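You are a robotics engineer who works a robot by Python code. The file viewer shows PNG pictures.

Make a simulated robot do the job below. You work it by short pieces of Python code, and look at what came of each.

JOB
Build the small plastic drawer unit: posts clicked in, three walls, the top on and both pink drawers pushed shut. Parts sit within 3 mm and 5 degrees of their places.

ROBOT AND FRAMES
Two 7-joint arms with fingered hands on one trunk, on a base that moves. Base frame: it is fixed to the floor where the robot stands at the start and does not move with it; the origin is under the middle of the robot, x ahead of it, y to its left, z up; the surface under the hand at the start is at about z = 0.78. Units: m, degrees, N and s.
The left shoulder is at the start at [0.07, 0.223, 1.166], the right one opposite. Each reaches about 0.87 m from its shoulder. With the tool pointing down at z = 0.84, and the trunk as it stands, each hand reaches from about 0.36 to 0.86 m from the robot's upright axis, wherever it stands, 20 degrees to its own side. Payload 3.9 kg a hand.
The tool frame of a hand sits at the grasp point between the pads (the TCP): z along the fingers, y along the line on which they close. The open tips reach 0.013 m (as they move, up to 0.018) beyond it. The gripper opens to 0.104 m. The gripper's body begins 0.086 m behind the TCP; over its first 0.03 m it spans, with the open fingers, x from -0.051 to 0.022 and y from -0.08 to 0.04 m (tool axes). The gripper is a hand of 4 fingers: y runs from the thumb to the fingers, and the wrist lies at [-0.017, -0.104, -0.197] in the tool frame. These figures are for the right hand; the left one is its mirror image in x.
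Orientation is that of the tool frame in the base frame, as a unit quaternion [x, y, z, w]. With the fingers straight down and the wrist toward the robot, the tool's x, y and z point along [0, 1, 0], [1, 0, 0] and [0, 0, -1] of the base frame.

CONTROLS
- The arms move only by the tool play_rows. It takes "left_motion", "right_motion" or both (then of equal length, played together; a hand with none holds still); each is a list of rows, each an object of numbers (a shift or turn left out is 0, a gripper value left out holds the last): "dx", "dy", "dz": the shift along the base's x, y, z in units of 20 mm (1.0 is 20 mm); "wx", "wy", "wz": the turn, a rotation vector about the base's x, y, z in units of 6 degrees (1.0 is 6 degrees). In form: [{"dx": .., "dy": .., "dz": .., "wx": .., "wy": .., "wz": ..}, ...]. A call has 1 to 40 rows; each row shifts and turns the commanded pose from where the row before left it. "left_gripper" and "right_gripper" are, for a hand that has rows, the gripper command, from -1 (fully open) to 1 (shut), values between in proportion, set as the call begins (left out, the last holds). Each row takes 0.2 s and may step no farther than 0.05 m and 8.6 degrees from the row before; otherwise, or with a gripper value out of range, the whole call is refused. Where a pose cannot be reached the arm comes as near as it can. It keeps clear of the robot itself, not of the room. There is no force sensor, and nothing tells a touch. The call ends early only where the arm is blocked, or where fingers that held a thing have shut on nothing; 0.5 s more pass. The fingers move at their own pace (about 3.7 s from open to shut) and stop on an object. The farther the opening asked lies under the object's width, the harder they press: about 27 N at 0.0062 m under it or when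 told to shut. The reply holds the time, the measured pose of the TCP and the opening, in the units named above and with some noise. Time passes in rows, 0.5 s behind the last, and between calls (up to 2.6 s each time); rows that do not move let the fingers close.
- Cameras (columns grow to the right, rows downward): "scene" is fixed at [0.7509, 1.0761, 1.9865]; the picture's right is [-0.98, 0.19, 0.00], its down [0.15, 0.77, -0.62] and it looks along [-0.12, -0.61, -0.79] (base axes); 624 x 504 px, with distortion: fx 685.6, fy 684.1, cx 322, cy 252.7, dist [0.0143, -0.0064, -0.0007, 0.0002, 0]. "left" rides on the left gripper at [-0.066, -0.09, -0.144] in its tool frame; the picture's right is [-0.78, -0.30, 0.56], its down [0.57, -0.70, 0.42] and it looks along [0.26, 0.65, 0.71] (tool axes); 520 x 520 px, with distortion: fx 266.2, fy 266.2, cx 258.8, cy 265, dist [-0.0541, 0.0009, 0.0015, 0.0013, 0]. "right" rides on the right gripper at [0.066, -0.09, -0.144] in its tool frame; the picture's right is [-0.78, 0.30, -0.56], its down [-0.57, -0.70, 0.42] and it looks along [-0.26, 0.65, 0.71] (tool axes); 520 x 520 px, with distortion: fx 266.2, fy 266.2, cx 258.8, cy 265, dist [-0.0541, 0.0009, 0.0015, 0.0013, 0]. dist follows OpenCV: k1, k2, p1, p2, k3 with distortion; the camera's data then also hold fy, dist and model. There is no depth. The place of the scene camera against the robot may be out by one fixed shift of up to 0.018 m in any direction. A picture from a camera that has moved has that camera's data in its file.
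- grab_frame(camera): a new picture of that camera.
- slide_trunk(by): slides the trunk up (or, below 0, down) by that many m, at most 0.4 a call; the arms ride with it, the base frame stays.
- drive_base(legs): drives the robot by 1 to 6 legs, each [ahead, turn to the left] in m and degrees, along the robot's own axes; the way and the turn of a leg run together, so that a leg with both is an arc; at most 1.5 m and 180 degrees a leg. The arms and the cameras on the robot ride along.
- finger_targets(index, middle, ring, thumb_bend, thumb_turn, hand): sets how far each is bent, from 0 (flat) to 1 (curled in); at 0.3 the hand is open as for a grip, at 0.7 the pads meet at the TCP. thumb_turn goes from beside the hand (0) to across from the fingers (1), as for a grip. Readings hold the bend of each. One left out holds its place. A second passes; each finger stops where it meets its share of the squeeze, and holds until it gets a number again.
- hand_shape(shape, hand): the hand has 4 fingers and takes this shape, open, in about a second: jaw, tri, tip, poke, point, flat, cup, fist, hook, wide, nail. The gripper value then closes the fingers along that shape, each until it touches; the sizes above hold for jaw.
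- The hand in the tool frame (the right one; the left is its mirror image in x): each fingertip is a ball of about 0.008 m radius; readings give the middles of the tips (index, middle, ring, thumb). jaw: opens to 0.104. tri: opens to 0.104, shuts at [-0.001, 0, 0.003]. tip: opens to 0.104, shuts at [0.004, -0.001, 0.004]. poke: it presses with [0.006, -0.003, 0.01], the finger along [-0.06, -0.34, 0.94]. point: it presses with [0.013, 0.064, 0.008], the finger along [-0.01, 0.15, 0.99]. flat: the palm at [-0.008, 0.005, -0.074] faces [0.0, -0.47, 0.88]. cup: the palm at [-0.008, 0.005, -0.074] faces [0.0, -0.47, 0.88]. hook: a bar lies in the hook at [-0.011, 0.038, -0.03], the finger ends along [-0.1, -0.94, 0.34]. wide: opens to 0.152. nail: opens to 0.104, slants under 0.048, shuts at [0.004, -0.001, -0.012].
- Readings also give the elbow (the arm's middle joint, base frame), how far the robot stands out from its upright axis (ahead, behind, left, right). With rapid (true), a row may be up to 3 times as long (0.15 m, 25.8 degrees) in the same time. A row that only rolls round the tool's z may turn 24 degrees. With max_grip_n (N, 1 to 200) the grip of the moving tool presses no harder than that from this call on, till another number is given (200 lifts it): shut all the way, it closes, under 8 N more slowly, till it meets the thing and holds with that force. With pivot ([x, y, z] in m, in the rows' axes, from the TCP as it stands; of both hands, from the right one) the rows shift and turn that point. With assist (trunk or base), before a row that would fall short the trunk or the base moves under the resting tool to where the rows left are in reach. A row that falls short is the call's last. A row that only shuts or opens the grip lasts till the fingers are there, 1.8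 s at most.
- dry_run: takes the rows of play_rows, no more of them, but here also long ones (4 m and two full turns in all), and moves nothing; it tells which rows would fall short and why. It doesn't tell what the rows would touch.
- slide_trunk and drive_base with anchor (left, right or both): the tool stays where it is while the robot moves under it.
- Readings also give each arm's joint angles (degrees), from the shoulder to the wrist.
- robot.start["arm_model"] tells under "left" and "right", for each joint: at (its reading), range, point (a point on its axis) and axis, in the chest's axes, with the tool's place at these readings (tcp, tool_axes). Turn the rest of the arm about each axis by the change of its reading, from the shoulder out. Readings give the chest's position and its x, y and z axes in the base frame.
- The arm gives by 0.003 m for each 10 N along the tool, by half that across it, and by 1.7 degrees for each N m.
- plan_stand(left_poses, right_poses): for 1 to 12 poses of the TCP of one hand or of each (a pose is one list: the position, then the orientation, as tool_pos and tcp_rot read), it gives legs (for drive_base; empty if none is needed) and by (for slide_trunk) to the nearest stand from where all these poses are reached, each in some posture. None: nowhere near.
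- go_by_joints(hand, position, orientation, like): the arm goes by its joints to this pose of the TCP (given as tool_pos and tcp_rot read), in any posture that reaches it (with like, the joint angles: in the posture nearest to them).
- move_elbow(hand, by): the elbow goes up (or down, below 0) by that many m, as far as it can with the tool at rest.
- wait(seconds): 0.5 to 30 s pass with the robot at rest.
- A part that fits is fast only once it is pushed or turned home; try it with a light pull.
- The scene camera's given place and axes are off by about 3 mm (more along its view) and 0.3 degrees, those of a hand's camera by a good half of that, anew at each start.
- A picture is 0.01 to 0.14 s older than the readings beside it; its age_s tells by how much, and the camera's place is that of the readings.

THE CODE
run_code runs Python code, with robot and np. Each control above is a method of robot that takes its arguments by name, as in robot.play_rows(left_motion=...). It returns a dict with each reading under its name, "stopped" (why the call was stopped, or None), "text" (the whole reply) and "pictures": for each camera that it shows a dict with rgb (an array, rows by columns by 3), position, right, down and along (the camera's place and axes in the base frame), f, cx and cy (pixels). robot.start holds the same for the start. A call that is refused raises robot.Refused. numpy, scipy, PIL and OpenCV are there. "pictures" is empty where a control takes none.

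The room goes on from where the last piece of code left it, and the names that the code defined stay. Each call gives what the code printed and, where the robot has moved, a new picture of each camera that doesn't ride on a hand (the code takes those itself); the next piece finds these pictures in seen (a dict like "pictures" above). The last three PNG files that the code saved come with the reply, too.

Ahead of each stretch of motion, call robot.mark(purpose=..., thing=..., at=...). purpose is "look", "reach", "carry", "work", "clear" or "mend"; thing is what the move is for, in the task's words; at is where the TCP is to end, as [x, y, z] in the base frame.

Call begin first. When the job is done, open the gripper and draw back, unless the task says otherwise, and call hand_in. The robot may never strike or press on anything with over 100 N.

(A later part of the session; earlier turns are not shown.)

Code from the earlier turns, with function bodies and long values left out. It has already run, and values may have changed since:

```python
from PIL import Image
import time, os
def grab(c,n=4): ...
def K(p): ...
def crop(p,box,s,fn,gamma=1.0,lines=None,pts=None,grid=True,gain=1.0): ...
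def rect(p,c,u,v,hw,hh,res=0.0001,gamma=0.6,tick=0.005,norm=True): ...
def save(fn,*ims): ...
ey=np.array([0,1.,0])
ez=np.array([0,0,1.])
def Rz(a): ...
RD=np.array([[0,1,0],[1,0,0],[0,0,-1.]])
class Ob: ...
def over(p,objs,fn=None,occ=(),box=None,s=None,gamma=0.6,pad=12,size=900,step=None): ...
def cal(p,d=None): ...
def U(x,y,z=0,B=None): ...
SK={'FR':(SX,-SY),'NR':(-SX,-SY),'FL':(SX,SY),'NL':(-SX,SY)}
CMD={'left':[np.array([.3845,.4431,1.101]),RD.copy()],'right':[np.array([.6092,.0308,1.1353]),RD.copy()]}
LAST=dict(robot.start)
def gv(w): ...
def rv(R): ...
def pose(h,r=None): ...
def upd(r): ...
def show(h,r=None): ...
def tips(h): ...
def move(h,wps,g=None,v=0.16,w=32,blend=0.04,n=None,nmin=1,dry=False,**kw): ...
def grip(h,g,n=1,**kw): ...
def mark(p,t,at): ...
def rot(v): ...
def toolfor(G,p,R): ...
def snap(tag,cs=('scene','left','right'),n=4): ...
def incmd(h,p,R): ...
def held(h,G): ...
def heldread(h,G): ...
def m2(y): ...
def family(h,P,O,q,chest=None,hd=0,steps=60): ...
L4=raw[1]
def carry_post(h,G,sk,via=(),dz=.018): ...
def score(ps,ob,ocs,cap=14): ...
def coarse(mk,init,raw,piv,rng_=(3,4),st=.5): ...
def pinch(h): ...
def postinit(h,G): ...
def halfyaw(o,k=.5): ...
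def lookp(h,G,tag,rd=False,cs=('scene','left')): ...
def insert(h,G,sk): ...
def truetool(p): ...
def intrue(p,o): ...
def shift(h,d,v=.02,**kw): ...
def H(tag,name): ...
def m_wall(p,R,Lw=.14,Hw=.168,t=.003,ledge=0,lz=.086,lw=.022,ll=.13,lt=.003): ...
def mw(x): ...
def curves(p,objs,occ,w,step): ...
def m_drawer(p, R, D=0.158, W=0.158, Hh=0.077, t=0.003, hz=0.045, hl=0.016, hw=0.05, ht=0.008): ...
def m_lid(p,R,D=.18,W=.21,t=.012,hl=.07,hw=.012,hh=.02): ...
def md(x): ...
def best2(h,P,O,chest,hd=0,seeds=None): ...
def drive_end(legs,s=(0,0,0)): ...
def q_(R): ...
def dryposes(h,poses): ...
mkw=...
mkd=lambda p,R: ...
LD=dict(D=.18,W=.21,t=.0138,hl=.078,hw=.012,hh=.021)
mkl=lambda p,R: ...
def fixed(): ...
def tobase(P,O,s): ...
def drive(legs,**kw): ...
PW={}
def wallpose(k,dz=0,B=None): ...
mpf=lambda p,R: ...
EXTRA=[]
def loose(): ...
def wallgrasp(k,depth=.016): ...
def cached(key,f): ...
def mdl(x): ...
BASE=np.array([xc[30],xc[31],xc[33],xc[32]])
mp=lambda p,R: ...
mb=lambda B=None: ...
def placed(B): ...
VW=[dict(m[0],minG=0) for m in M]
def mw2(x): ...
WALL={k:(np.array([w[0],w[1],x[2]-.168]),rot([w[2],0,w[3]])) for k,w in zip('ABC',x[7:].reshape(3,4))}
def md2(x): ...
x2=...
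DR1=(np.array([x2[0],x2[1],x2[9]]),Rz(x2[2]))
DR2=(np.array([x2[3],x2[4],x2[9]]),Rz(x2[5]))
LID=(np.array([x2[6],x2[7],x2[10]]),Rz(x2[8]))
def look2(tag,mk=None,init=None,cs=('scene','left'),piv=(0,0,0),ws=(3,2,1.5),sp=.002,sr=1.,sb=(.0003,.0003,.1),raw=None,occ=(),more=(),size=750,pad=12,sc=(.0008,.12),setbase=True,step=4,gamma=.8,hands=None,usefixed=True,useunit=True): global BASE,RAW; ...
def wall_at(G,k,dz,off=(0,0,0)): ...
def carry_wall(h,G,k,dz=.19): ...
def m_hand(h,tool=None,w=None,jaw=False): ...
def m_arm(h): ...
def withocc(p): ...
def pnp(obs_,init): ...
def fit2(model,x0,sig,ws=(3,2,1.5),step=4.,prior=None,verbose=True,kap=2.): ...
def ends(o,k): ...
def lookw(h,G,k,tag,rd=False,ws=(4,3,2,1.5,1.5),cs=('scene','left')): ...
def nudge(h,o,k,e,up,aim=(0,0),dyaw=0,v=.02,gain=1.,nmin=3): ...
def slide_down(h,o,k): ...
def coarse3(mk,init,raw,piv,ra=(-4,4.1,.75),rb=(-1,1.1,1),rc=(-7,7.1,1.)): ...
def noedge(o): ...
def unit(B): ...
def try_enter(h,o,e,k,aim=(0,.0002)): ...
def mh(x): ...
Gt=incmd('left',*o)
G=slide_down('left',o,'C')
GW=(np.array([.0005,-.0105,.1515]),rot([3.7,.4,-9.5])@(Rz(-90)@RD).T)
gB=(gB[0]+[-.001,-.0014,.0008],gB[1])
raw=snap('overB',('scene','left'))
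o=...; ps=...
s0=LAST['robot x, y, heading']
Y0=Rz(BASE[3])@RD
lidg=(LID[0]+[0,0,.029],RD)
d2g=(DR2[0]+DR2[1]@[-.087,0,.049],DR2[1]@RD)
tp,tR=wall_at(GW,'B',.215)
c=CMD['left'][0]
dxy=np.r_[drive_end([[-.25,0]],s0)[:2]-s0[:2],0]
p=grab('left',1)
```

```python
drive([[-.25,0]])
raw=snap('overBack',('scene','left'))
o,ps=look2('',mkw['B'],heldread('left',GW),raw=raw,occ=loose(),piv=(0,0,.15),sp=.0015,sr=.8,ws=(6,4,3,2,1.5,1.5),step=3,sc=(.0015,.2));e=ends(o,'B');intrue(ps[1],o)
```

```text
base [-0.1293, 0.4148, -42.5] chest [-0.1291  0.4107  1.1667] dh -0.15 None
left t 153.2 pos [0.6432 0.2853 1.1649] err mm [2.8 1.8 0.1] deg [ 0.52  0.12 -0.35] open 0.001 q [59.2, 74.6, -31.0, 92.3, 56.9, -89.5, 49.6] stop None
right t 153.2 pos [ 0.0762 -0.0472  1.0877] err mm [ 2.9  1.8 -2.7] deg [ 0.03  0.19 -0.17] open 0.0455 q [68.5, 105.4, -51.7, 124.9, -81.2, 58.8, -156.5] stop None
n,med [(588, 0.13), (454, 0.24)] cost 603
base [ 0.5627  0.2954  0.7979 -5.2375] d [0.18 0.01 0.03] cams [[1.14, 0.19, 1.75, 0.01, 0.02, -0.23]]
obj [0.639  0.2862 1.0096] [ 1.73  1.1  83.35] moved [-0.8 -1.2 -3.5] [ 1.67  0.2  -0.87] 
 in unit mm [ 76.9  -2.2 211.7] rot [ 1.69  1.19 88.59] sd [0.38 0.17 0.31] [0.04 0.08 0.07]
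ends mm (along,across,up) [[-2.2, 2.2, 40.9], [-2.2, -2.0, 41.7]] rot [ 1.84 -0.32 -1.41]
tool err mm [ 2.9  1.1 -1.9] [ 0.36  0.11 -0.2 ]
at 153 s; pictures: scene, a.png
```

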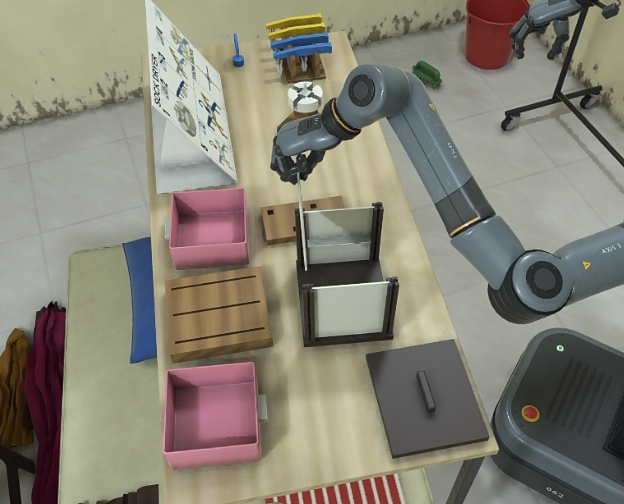

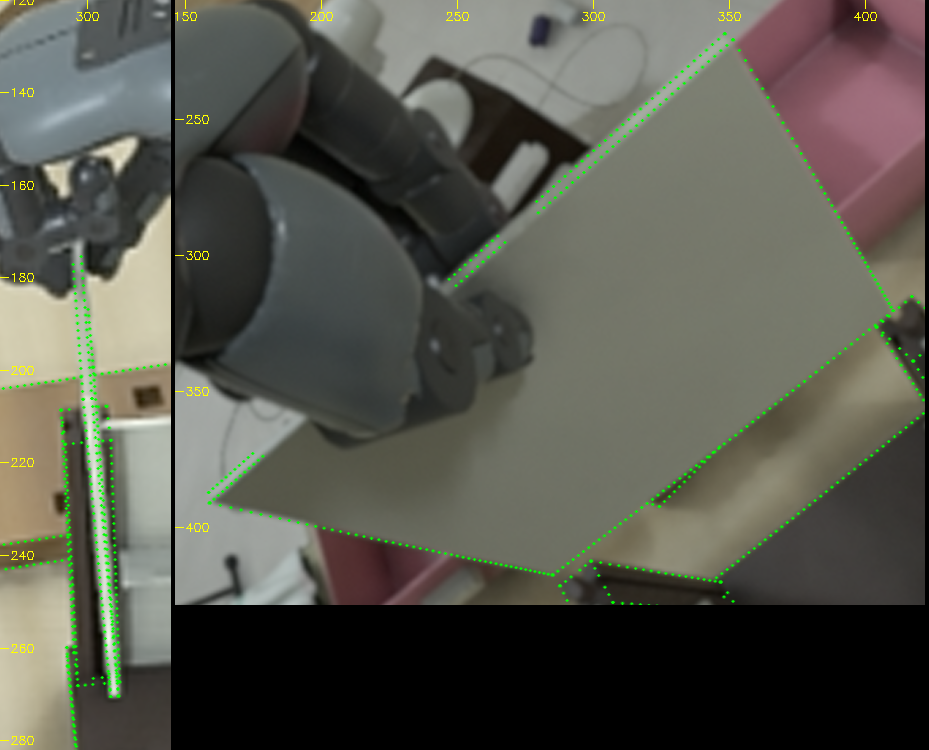

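```python
for h in CMD: CMD[h][0]=CMD[h][0]+[.0026,.0013,-.001]
CMD['left'][1]=rot([.35,0,-.25])@CMD['left'][1]
G=incmd('left',*o)
move('left',[wall_at(G,'B',.19),wall_at(G,'B',.179)],v=.04,w=8,blend=.004)
o,ps,e=lookw('left',G,'B','Balign')
if np.abs(e[:,:2]).max()<.003:
    G=nudge('left',o,'B',e,.0018,aim=(0,0))
    o,ps,e=lookw('left',G,'B','Bmouth',ws=(3,2,1.5,1.5))
    r=try_enter('left',o,e,'B',aim=(0,0))
    if r: o,ps,e=r
Rb=Rz(BASE[3])
save('b.png',*[rect(q,U(*SK[k],.1704),-Rb[:,1],-Rb[:,0],.014,.014,tick=.002,res=.00008) for q,k in [(ps[1],'FL'),(ps[1],'FR'),(ps[0],'FL')]])
```

```text
left t 155.7 pos [0.6365 0.2898 1.1326] err mm [-2.   1.4  1.5] deg [ 0.27 -0.06 -0.04] open 0.001 q [51.9, 76.9, -29.8, 98.3, 54.2, -85.9, 54.9] stop None
n,med [(561, 0.13), (432, 0.25)] cost 562
base [ 0.5627  0.2954  0.7979 -5.2296] d [-0.01 -0.04  0.01] cams [[0.34, 0.76, 1.11, -0.09, -0.07, -0.11]]
obj [0.6377 0.2905 0.9776] [ 0.33 -0.14 84.96] moved [1.2 1.5 0.7] [ 0.13 -0.29  0.2 ] 
 in unit mm [ 75.2   2.  179.7] rot [ 0.34 -0.13 90.19] sd [0.32 0.17 0.33] [0.04 0.07 0.07]
in hand [ -0.1 -14.3 152.9] [ 5.62  0.34 -8.57] tips [[-0.0077, 0.0093, 0.004], [0.0102, 0.0058, 0.0023], [0.0301, -0.0039, -0.0638], [0.0002, -0.006, 0.0023]]
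ends mm (along,across,up) [[2.0, 1.6, 8.8], [2.0, 2.1, 9.7]] rot [ 0.13 -0.29  0.19]
left t 157.1 pos [0.6369 0.2894 1.1255] err mm [-3.2  3.2  1.8] deg [ 0.28 -0.06 -0.01] open 0.0005 q [51.2, 76.6, -30.1, 98.3, 53.6, -85.2, 55.2] stop None
n,med [(554, 0.13), (435, 0.13)] cost 581
base [ 0.5626  0.2953  0.7979 -5.2479] d [-0.01 -0.01 -0.02] cams [[0.33, -1.05, 2.75, -0.21, 0.09, -0.22]]
obj [0.639  0.2867 0.9699] [-0.4   0.63 84.92] moved [ 0.8  0.2 -0.2] [-0.01  0.97  0.15] 
 in unit mm [ 76.8  -1.6 172. ] rot [-0.44  0.62 90.17] sd [0.32 0.18 0.34] [0.05 0.07 0.07]
in hand [ -2.5 -14.  153. ] [ 5.44 -0.6  -8.65] tips [[-0.0076, 0.0078, 0.0032], [0.0102, 0.0058, 0.0023], [0.0301, -0.0039, -0.0638], [0.0, -0.0065, 0.0025]]
ends mm (along,across,up) [[-1.6, -0.1, 2.6], [-1.7, 0.4, 0.6]] rot [0.12 0.67 0.17]
at 157 s; pictures: scene, a.png, b.png
```

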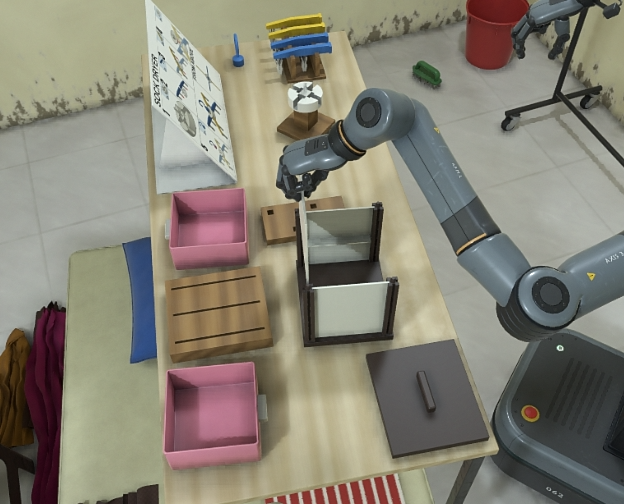

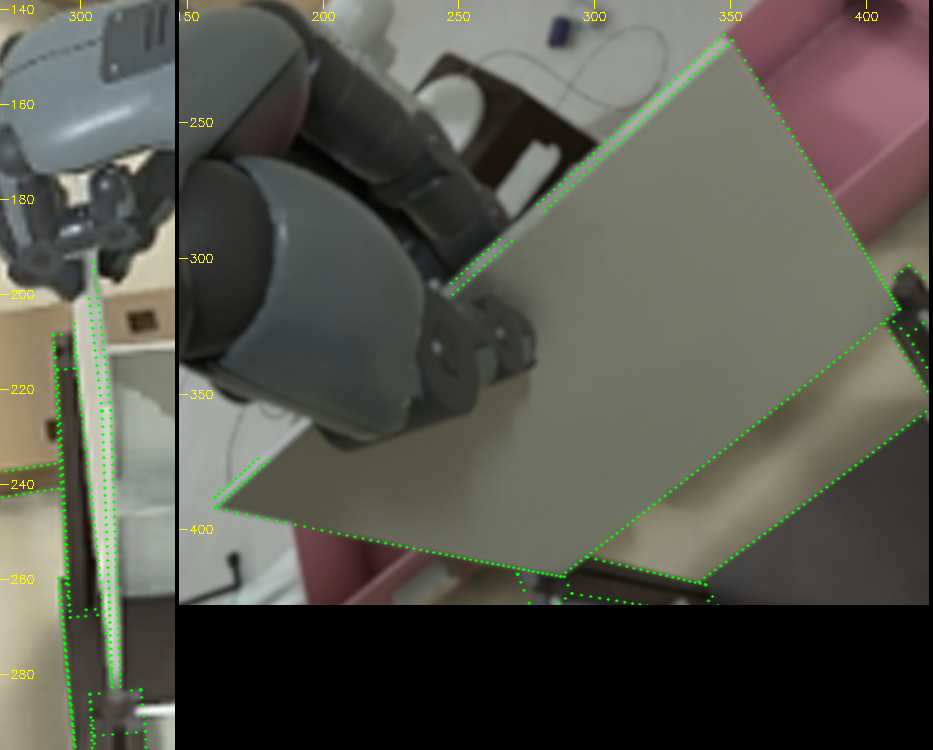

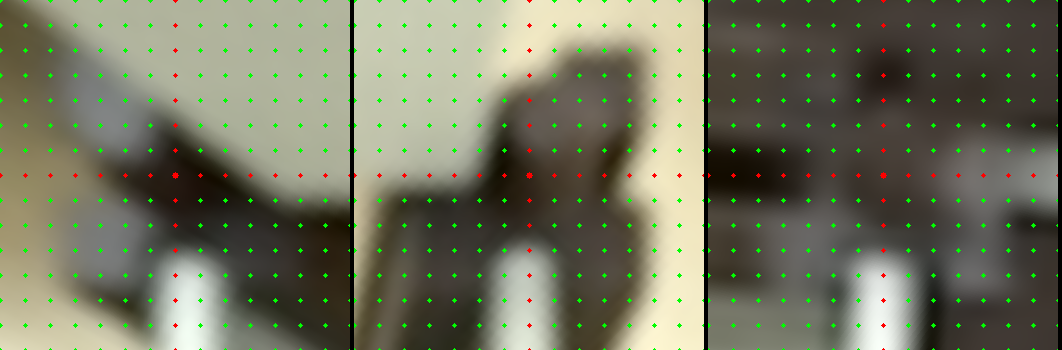

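```python
G=incmd('left',*o);c=CMD['left'][0];Rw=wallpose('B')[1]
move('left',[c+Rw@[.0015,-.0001,-.0005],c+Rw@[.0016,-.0001,-.0055]],v=.008,blend=.0005)
o,ps,e=lookw('left',G,'B','Benter')
```

```text
left t 158.6 pos [0.6375 0.2891 1.1194] err mm [-2.9  1.3  1.2] deg [ 0.27 -0.06  0.15] open 0.0005 q [50.1, 76.9, -29.9, 98.8, 53.5, -84.5, 55.5] stop None
n,med [(548, 0.13), (432, 0.13)] cost 564
base [ 0.5626  0.2953  0.7979 -5.2358] d [-0.04 -0.01  0.01] cams [[-0.23, 0.28, 2.19, -0.16, 0.03, -0.19]]
obj [0.6389 0.2875 0.964 ] [-0.76  0.67 84.76] moved [-0.1  0.8 -0.4] [-0.22  0.25 -0.16] 
 in unit mm [ 76.7  -0.8 166.1] rot [-0.8   0.65 90.  ] sd [0.31 0.17 0.32] [0.05 0.07 0.07]
in hand [ -3.2 -13.4 152.9] [ 5.2  -0.88 -8.44] tips [[-0.0076, 0.0078, 0.0032], [0.0102, 0.0058, 0.0023], [0.0301, -0.0039, -0.0638], [0.0, -0.0065, 0.0025]]
ends mm (along,across,up) [[-0.8, 0.3, -2.9], [-0.9, 0.3, -5.7]] rot [-0.1   0.92 -0.  ]
at 159 s; pictures: scene, a.png
```

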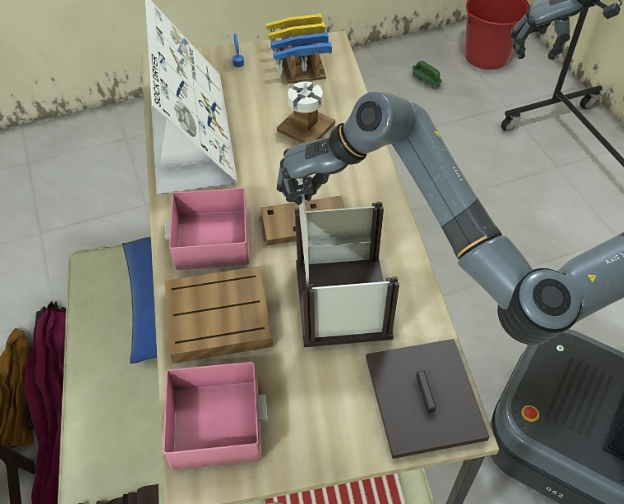

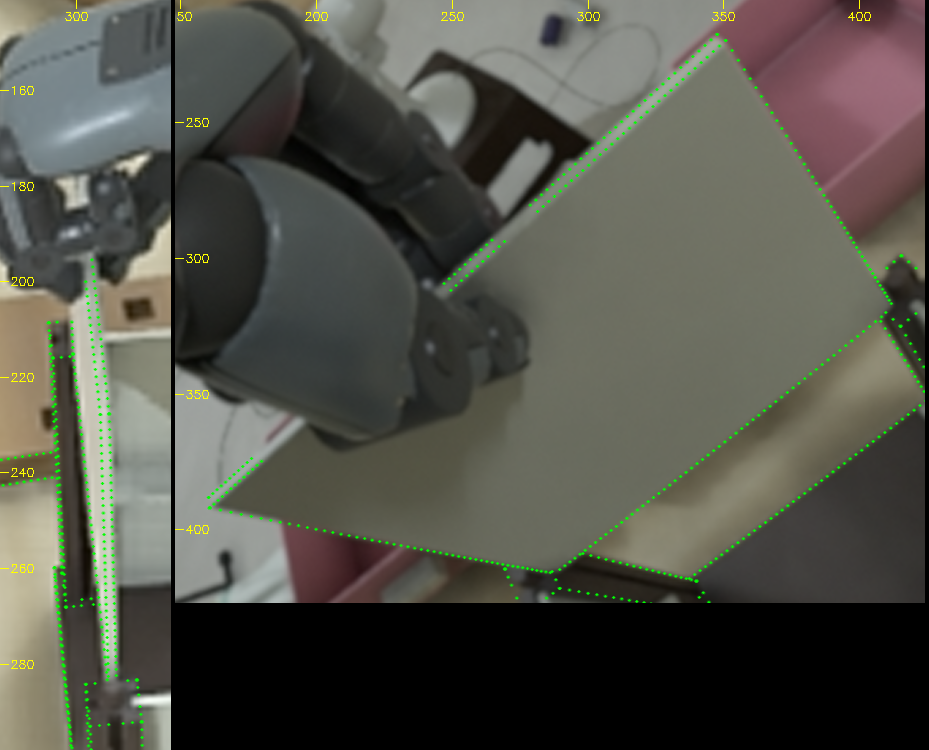

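```python
intrue(ps[1],o)
for h in CMD: CMD[h][0]=CMD[h][0]+[-.002,.001,.001]
G=incmd('left',*o);mark('carry','wall',wall_at(G,'B',0)[0])
move('left',[wall_at(G,'B',.15),wall_at(G,'B',.006),wall_at(G,'B',-.0015)],v=.075);print(LAST['left_elbow'])
o,ps,e=lookw('left',G,'B','Bdown',rd=True)
```

```text
tool err mm [-1.8  2.1 -0.6] [0.16 0.11 0.33]
left t 162.0 pos [0.6383 0.2891 0.953 ] err mm [-0.5  2.   1.4] deg [-0.06 -0.06 -0.3 ] open 0.0005 q [34.2, 73.0, -36.0, 100.1, 40.1, -69.0, 64.6] stop None
[0.3413, 0.6279, 1.1101]
n,med [(425, 0.13), (418, 0.24)] cost 527
base [ 0.5624  0.2955  0.7979 -5.174 ] d [-0.18  0.19  0.06] cams [[0.81, -0.98, 3.95, 0.21, 0.25, 0.04]]
obj [0.6405 0.2904 0.8002] [-0.48 -0.6  84.6 ] moved [-0.   0.2  2.4] [-0.62 -0.17  0.13] 
 in unit mm [78.2  2.   2.3] rot [-0.46 -0.63 89.77] sd [1.   0.22 0.29] [0.06 0.15 0.12]
in hand [  1.3 -15.9 148.7] [ 4.7  -0.31 -9.02] tips [[-0.0076, 0.0078, 0.0032], [0.0102, 0.0058, 0.0023], [0.0301, -0.0039, -0.0638], [-0.0014, -0.0065, 0.0022]]
ends mm (along,across,up) [[2.0, -0.9, -168.3], [2.0, -1.6, -167.9]] rot [-0.69 -0.11 -0.23]
at 162 s; pictures: scene, a.png
```

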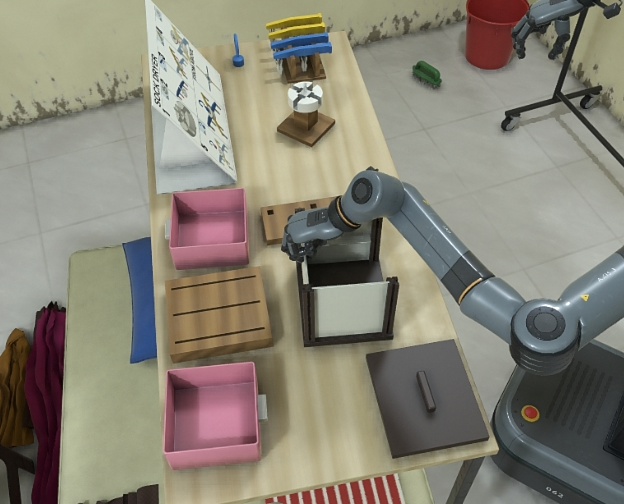

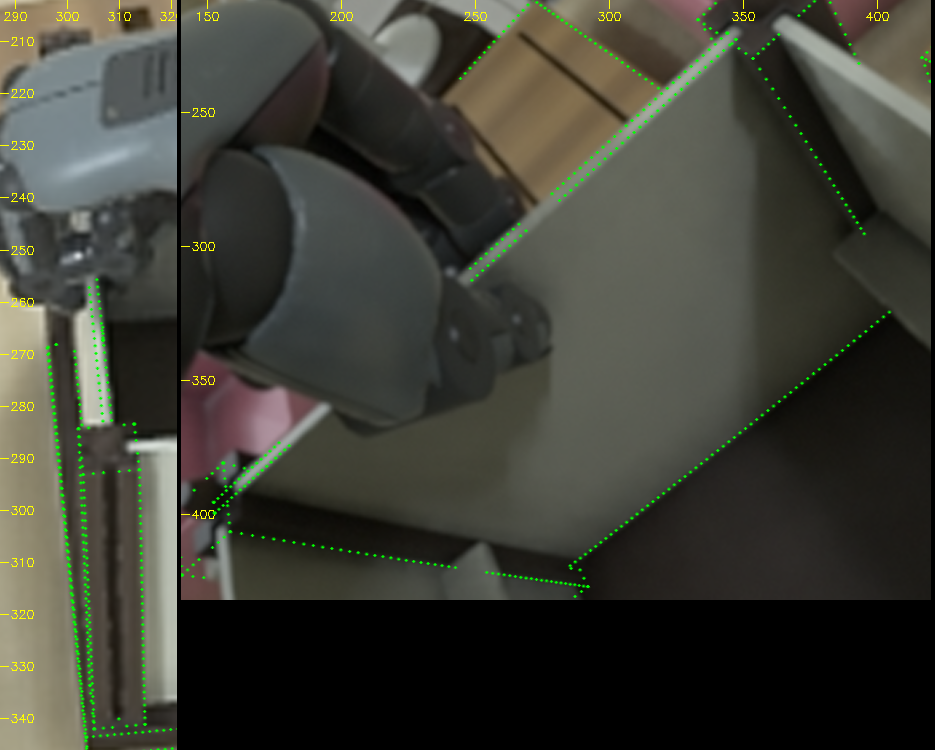

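```python
def trunk(by,**kw):
    z0=LAST['chest position'][2];r=upd(robot.slide_trunk(by=float(by),**kw));print('chest',r['chest position'],r['trunk travel left (down, up)'],r['stopped'])
    for h in CMD:
        if r['stopped']: CMD[h]=list(pose(h))
        elif kw.get('anchor') not in(h,'both'): CMD[h]=[CMD[h][0]+[0,0,by],CMD[h][1]]
    show('left')
c=CMD['left'][0].copy();mark('clear','wall',c+[0,0,.12])
move('left',[c+[0,0,.002]],g=gv(.032),n=2);PW['B']=1
trunk(.12)
raw=snap('walls_done',('scene','left'));raw[1]['mask']=L4['mask']
_,ps=look2('',raw=raw,occ=loose(),ws=(4,3,2,1.5),sb=(.001,.001,.3),sc=(.0015,.2),step=3)
P,O=truetool(ps[1]);print('tool err',(P-CMD['left'][0])*1000,rv(O@CMD['left'][1].T))
for k in 'ABC':
    p0,R0_=wallpose(k,.0015);oth=[mb()]+placed(BASE)+[mkw[j](*wallpose(j,.001)) for j in 'ABC' if j!=k]
    x,sd=fit2(lambda x:[(q,[mkw[k](p0+R0_@[0,x[0],x[1]],R0_@rot([x[2],0,x[3]]))],oth+withocc(q)) for q in ps],np.zeros(4),[.0007,.002,.3,.3],ws=(2,1.5),verbose=False);print(k,'across,z',(x[:2]*1000+[0,1.5]).round(1),x[2:].round(2),(sd[:2]*1000).round(1))
lidg=(LID[0]+[.0005,-.0005,.0285],LID[1]@Rz(-3)@RD)
dryposes('left',[(lidg[0]+[0,0,.24],lidg[1]),lidg,(lidg[0]+[0,0,.22],lidg[1]),(U(0,0,.22),Rz(-8)@RD),(U(0,0,.19),Rz(-8)@RD)])
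```

```text
left t 162.8 pos [0.6375 0.2886 0.9537] err mm [-1.3  1.5  0.1] deg [-0.06 -0.06 -0.3 ] open 0.007 q [34.3, 73.0, -35.9, 100.1, 40.2, -69.1, 64.6] stop None
chest [-0.1315, 0.4119, 1.2858] [-0.74, 0.2] None
left t 165.0 pos [0.6379 0.2873 1.0733] err mm [-0.9  0.2 -0.3] deg [ 0.02  0.   -0.14] open 0.0332 q [34.8, 73.4, -36.7, 100.2, 40.4, -68.9, 65.0] stop None
n,med [(472, 0.13), (255, 0.27)] cost 554
base [ 0.5624  0.2955  0.7979 -5.1696] d [ 0.01 -0.02  0.  ] cams [[3.42, 1.35, 7.13, 0.11, 0.12, -0.25]]
tool err [ 2.4388 -1.1405 -7.8117] [-0.2909 -0.0129 -0.0649]
A across,z [-1.9 -2.8] [ 0.5  -0.18] [0.2 0.1]
B across,z [-0.6  3.1] [-0.45  0.09] [0.1 0.3]
C across,z [0.5 0.9] [ 0.2  -0.09] [0.1 0.2]
every row is in reach
at 165 s; pictures: scene, a.png
```

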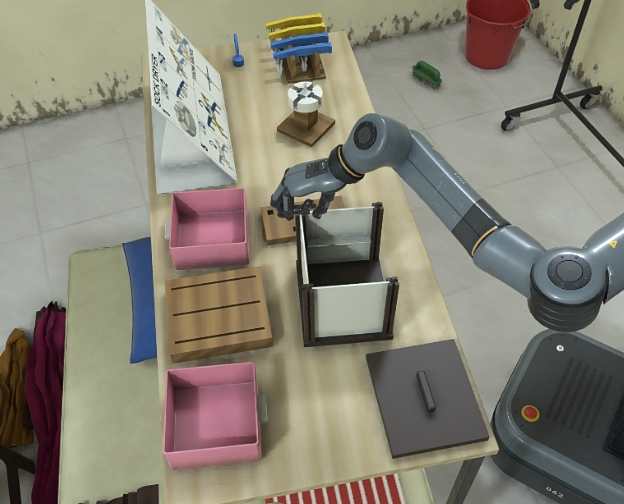

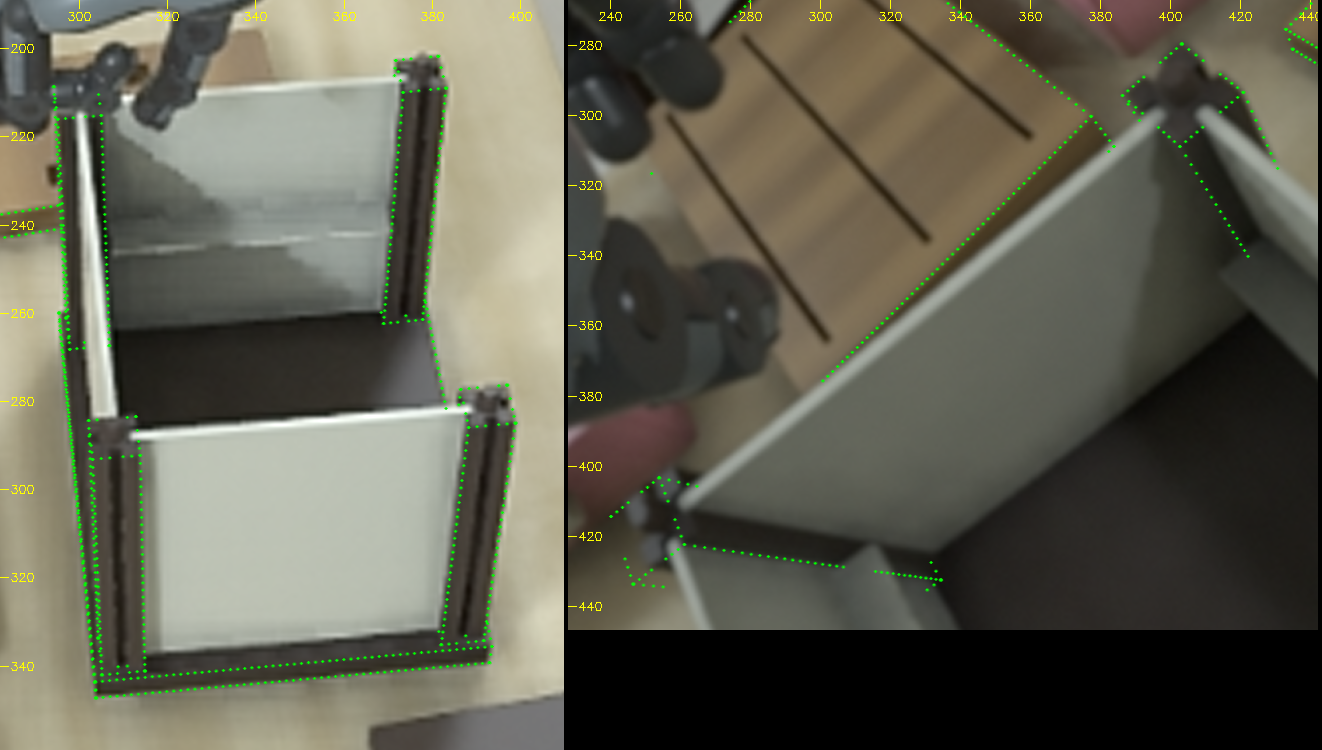

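```python
def unit(B): return [mb(B)]+placed(B)+[mkw[k](*wallpose(k,.0012,B)) for k in PW]+[f(B) for f in EXTRA]
_,ps=look2('',raw=raw,occ=loose(),ws=(3,2,1.5),sb=(.0003,.0003,.1),sc=(.0006,.12),step=3)
P,O=truetool(ps[1]);print('tool err',(P-CMD['left'][0])*1000,rv(O@CMD['left'][1].T))
hz=[]
for k in 'ABC':
    p0,R0_=wallpose(k,.0012);oth=[mb()]+placed(BASE)+[mkw[j](*wallpose(j,.001)) for j in 'ABC' if j!=k]
    x,sd=fit2(lambda x:[(q,[mkw[k](p0+R0_@[0,x[0],x[1]],R0_@rot([x[2],0,x[3]]))],oth+withocc(q)) for q in ps],np.zeros(4),[.0007,.002,.3,.3],ws=(2,1.5),verbose=False);print(k,'across,z',(x[:2]*1000+[0,1.2]).round(1),x[2:].round(2));hz.append(x[1])
os.replace('a.png','c.png')
assert max(np.abs(hz))<.002
mark('reach','top',lidg[0])
move('left',[(lidg[0]+[0,-.02,.24],lidg[1]),lidg[0]+[0,0,.11],lidg[0]+[0,0,.04]],v=.2,blend=[.09,.03])
raw=snap('overLid',('scene','left'));raw[1]['mask']=L4['mask']
o,ps=look2('',mkl,LID,raw=raw,more=loose(),sp=.0004,sr=[.05,.05,.2],ws=(4,3,2,1.5),sc=(.001,.15));intrue(ps[1],o);print(LAST['left_elbow'])
crop(ps[1],(200,260,380,400),6,'b.png',.6)
```

```text
n,med [(693, 0.13), (788, 0.21)] cost 1162
base [ 0.5623  0.2955  0.7979 -5.2831] d [-0.16  0.04 -0.11] cams [[0.32, 0.49, -0.38, 0.11, 0.03, -0.07]]
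tool err [-1.3215 -0.0891 -0.4385] [-0.105  -0.0673 -0.1398]
A across,z [0.  1.4] [ 0.09 -0.06]
B across,z [0.6 2.3] [0.04 0.09]
C across,z [2.4 2.8] [0.73 0.03]
left t 168.4 pos [0.4547 0.5423 0.8494] err mm [-1.5  1.5 -0.3] deg [ 0.24 -0.09  0.02] open 0.0332 q [12.2, 106.1, -80.9, 119.2, -10.4, -38.4, 140.8] stop None
n,med [(1171, 0.24), (1034, 0.29)] cost 1038
base [ 0.5625  0.2955  0.7979 -5.3385] d [ 0.19 -0.06 -0.06] cams [[1.58, 1.24, 1.73, 0.14, -0.11, -0.15]]
obj [0.4539 0.5418 0.7824] [ 0.06 -0.02 -0.23] moved [-1.8  0.4  1.2] [ 0.06 -0.02 -0.29] 
 in unit mm [-131.   235.1  -15.5] rot [ 0.06 -0.02  5.11] sd [0.18 0.21 0.29] [0.05 0.05 0.09]
tool err mm [-0.4  0.7 -2.4] [ 0.08 -0.25  0.08]
[0.2754, 0.732, 1.3417]
at 168 s; pictures: scene, c.png, a.png, b.png
```

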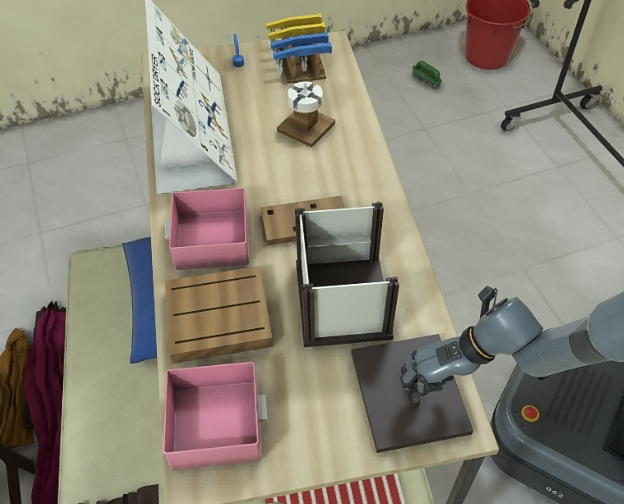

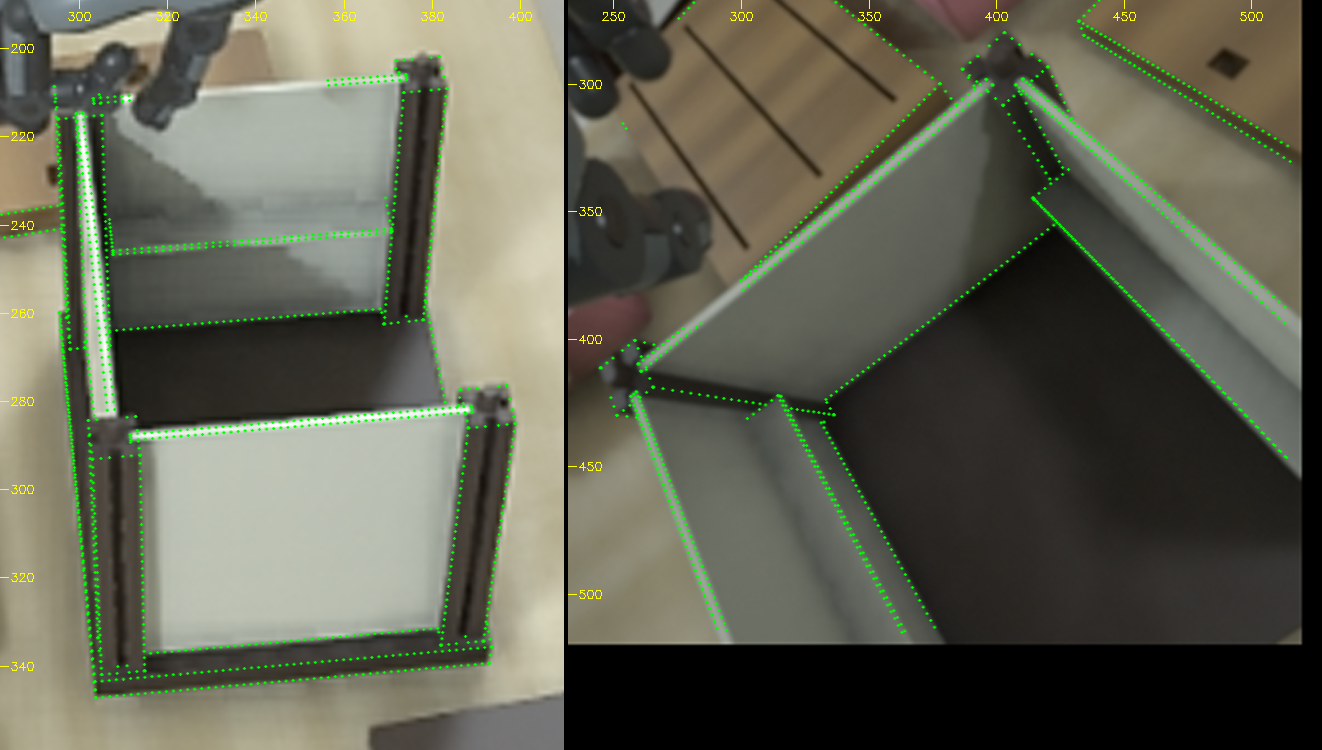

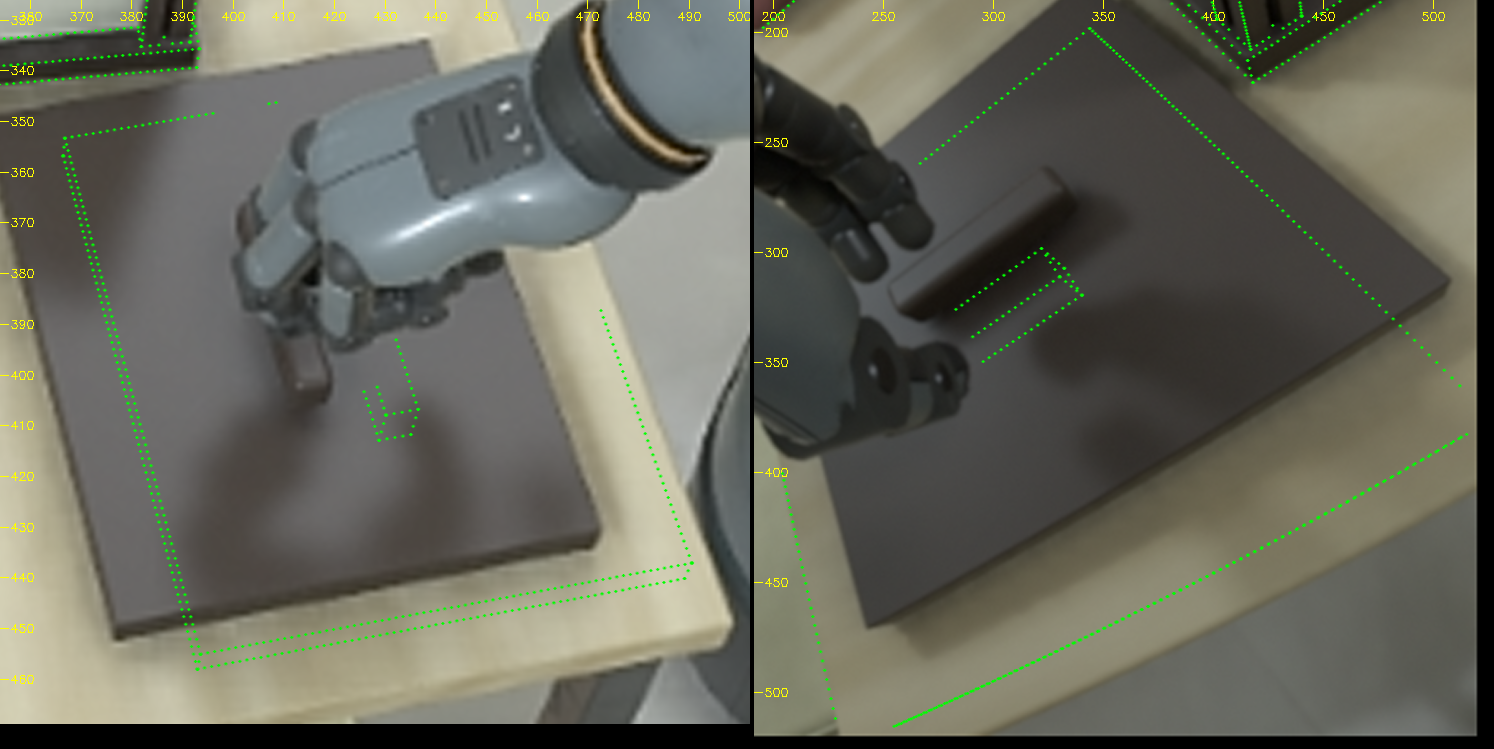

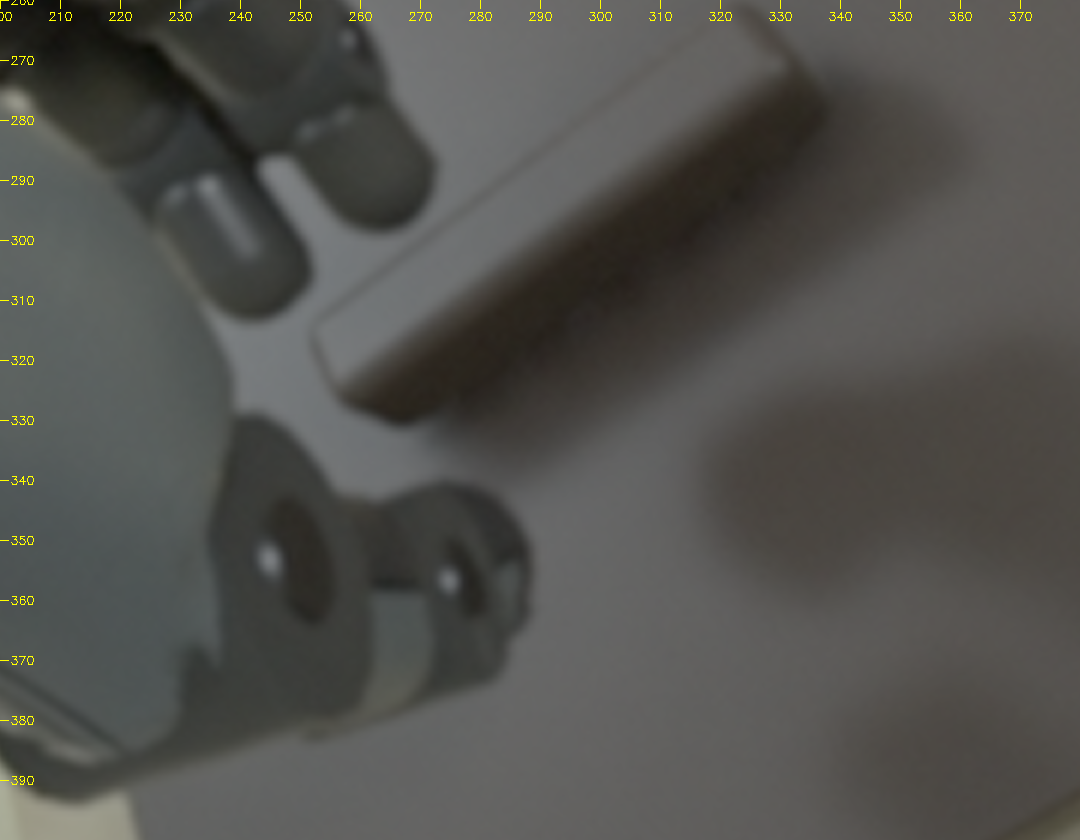

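```python
A_,B_=H('walls_done','scene')['rgb'],H('overLid','scene')['rgb']
d=np.abs(A_*(np.median(B_)/np.median(A_))-B_).max(2);Image.fromarray(np.clip(d*4,0,255).astype(np.uint8)).resize((936,756)).save('b.png')
a,b=[cal(q) for q in raw];t_=.0138
i2=pnp([(a,(-.09,-.105,t_),(438.7,334)),(a,(-.09,.105,t_),(472.6,430.5)),(a,(.09,.105,t_),(376,449.5)),(b,(-.09,-.105,t_),(508,312)),(b,(-.09,.105,t_),(241,469))],LID)
o,ps=look2('',mkl,(np.r_[i2[0][:2],LID[0][2]],Rz(rv(i2[1])[2])),raw=raw,more=loose(),sp=[.002,.002,.0005],sr=[.05,.05,.7],ws=(5,4,3,2,1.5),sc=(.001,.15));intrue(ps[1],o);print(o[0]-LID[0])
```

```text
pnp [ 27.  -17.5  -1.4   0.2   1.   -0. ] [-0.8 -0.7 -0.7  0.1 -0.6 -0.1 -0.1  0.2  0.   0.5]
n,med [(1168, 0.14), (1034, 0.28)] cost 1119
base [ 0.5623  0.2956  0.7979 -5.3249] d [-0.13  0.07  0.01] cams [[0.08, 0.58, -0.15, -0.08, -0.03, 0.04]]
obj [0.4815 0.5247 0.7814] [-0.02  0.08  0.36] moved [-1.2  0.9  0.2] [-0.02  0.08  0.35] 
 in unit mm [-101.8  220.7  -16.5] rot [-0.03  0.08  5.69] sd [0.11 0.12 0.19] [0.04 0.04 0.03]
tool err mm [-1.3  1.3 -0.1] [0.23 0.   0.04]
[ 0.0258 -0.0166  0.0002]
at 168 s; pictures: b.png, a.png
```

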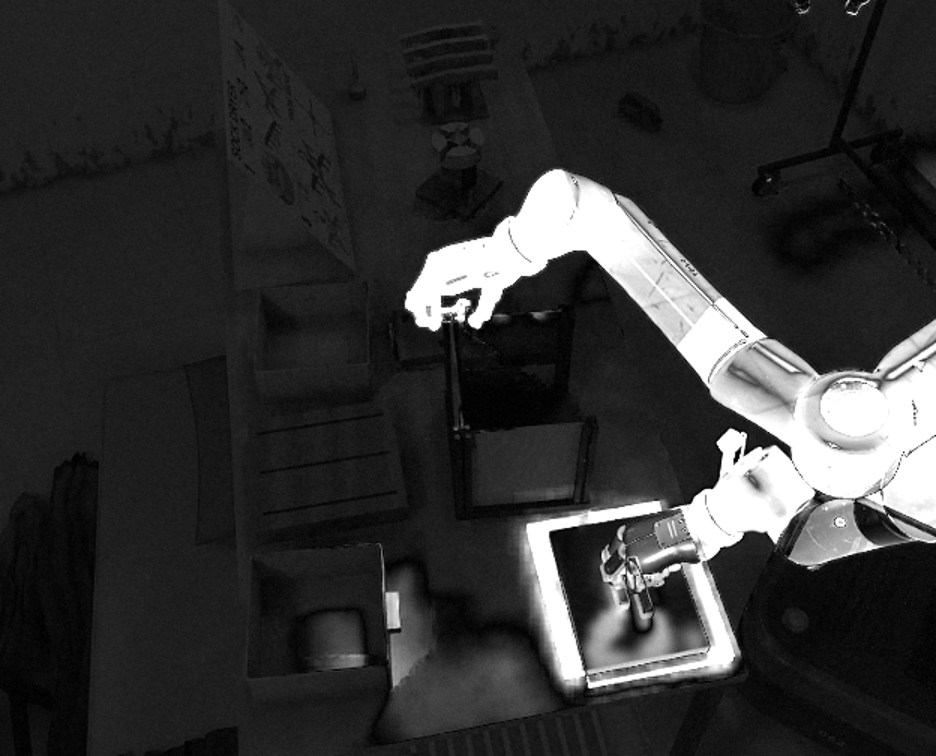

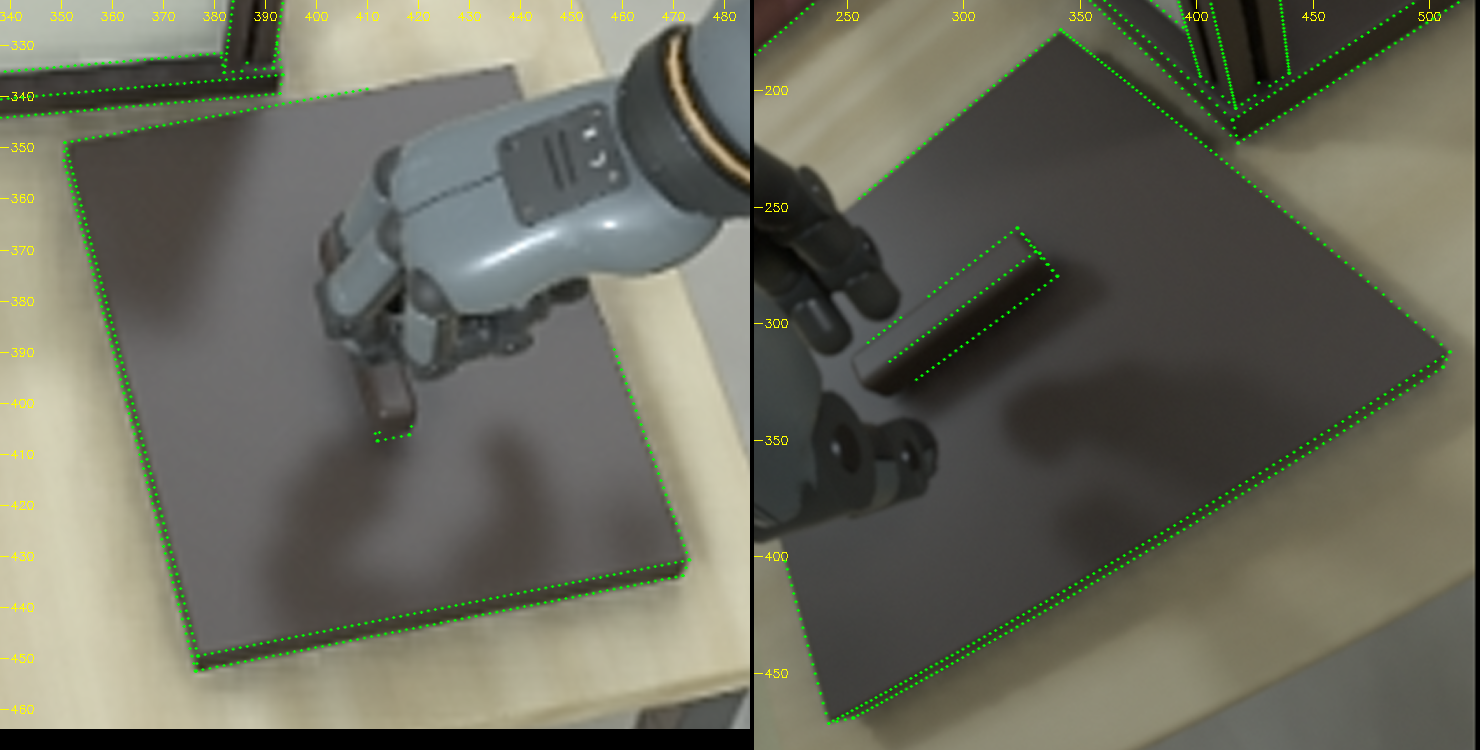

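```python
LID=o
ps[1]['mask']=None
vs=[ps[1],VW[0],VW[15],VW[16],VW[1]];lp=[LID]+[(np.array([x2[6],x2[7],LID[0][2]]),Rz(x2[8]))]*4
def mh(x): return [(q,[Ob(l[0],l[1],[[[-x[0]/2,-x[1]/2,x[2]],[x[0]/2,x[1]/2,x[3]]]])],[]) for q,l in zip(vs,lp)]
x,sd=fit2(mh,[.012,.078,.021,.035],[.001,.002,.004,.003],ws=(3,2,1.5),step=2);print(x,sd)
save('a.png',*[over(q,ob_,size=520,pad=10,gamma=.6) for q,ob_,_ in mh(x)[:3]])
save('b.png',rect(ps[1],LID[0]+[-.006,0,.025],-ey,-ez,.05,.025,tick=.005))
```

```text
n,med [(149, 0.15), (57, 0.22), (73, 1.28), (48, 0.9), (63, 0.76)] cost 94
[0.0092 0.0802 0.0245 0.0329] [0.0002 0.0003 0.0003 0.0002]
at 168 s; pictures: a.png, b.png
```

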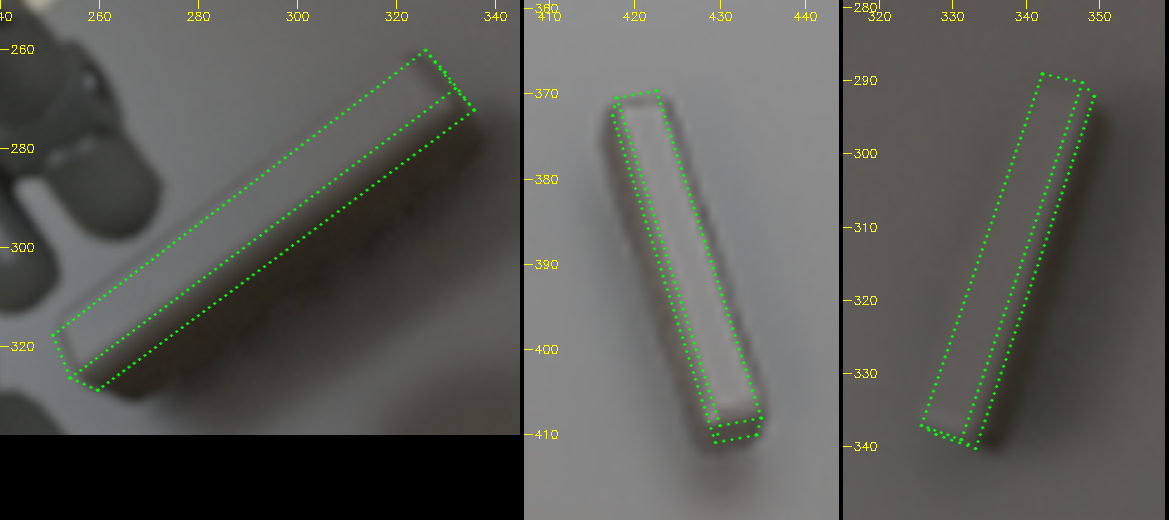

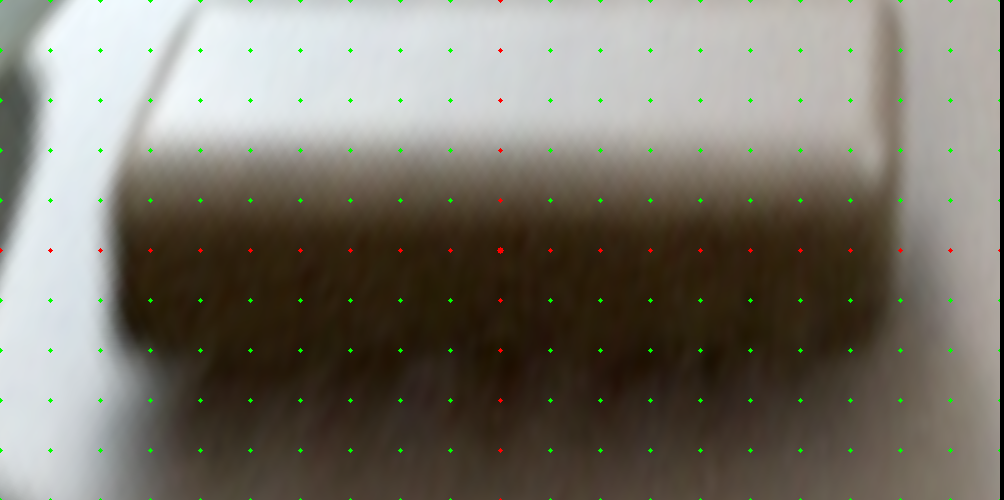

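```python
LD.update(hl=.08,hw=.013,hh=.02)
def mkl(p,R):
    o=m_lid(p,R,**LD);o.E=o.E[:12];return o
lidg=(LID[0]+[.0018,-.0015,.0278],LID[1]@Rz(-4)@RD)
mark('reach','top',lidg[0])
move('left',[(lidg[0]+[0,0,.036],lidg[1]),lidg[0]+[0,0,.024]],v=.08,blend=.008)
raw=snap('overLid2',('scene','left'));raw[1]['mask']=L4['mask']
o,ps=look2('',mkl,LID,raw=raw,more=loose(),sp=[.002,.002,.0005],sr=[.05,.05,.7],ws=(4,3,2,1.5),sc=(.001,.15));intrue(ps[1],o)
dd=np.abs(raw[0]['rgb']-H('overLid','scene')['rgb'])[425:460,370:475].max(2);print(np.percentile(dd,97))
if np.linalg.norm(o[0]-LID[0])<.0012 and np.percentile(dd,97)<40:
    move('left',[lidg[0]],v=.06);grip('left',1);tips('left')
    o,ps=look2('gripLid',mkl,LID,more=loose(),sp=[.002,.002,.0005],sr=[.3,.3,1],ws=(4,3,2,1.5),sc=(.001,.15));intrue(ps[1],o)
```

```text
left t 169.7 pos [0.482  0.5233 0.8353] err mm [-1.3  0.1  2.1] deg [ 0.28  0.16 -0.34] open 0.0332 q [14.7, 100.4, -79.5, 113.4, -5.2, -37.1, 134.3] stop None
n,med [(1160, 0.13), (1051, 0.28)] cost 1109
base [ 0.5624  0.2956  0.7979 -5.3491] d [ 0.07  0.02 -0.02] cams [[0.42, 0.73, -0.34, 0.04, 0.06, 0.12]]
obj [0.4814 0.5247 0.7812] [-0.09  0.01  0.47] moved [-0.1 -0.  -0.2] [-0.06 -0.07  0.1 ] 
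 in unit mm [-102.1  220.6  -16.7] rot [-0.09  0.01  5.81] sd [0.1  0.11 0.19] [0.04 0.04 0.03]
tool err mm [-1.3  0.3  0.6] [ 0.16  0.12 -0.34]
32.694999999999936
left t 171.0 pos [0.4808 0.5245 0.8089] err mm [-2.5  1.3 -0.3] deg [ 0.27 -0.01 -0.34] open 0.0332 q [13.6, 96.0, -79.5, 109.3, -7.3, -37.4, 135.4] stop None
left t 172.9 pos [0.4807 0.5245 0.8091] err mm [-2.6  1.3 -0.1] deg [ 0.11 -0.   -0.17] open 0.0107 q [13.5, 96.1, -79.5, 109.3, -7.4, -37.4, 135.6] stop None
left tips [[-0.0087, 0.0119, 0.0042], [0.0109, 0.0102, 0.0028], [0.0299, -0.0068, -0.0608], [0.0003, -0.0139, 0.0022]] bend [0.67, 0.68, 0.99, 0.64, 1.0]
n,med [(1160, 0.13), (1028, 0.28)] cost 1116
base [ 0.5624  0.2956  0.7979 -5.3104] d [-0.06  0.01  0.04] cams [[0.27, 0.52, -0.96, 0.05, 0.03, 0.02]]
obj [0.4801 0.525  0.7814] [-0.15  0.2   0.37] moved [-1.4  0.3  0. ] [-0.13  0.12  0.  ] 
 in unit mm [-103.2  220.8  -16.5] rot [-0.16  0.19  5.68] sd [0.11 0.12 0.2 ] [0.08 0.08 0.03]
tool err mm [-2.5  0.5  0.8] [ 0.05  0.02 -0.2 ]
at 173 s; pictures: scene, a.png
```

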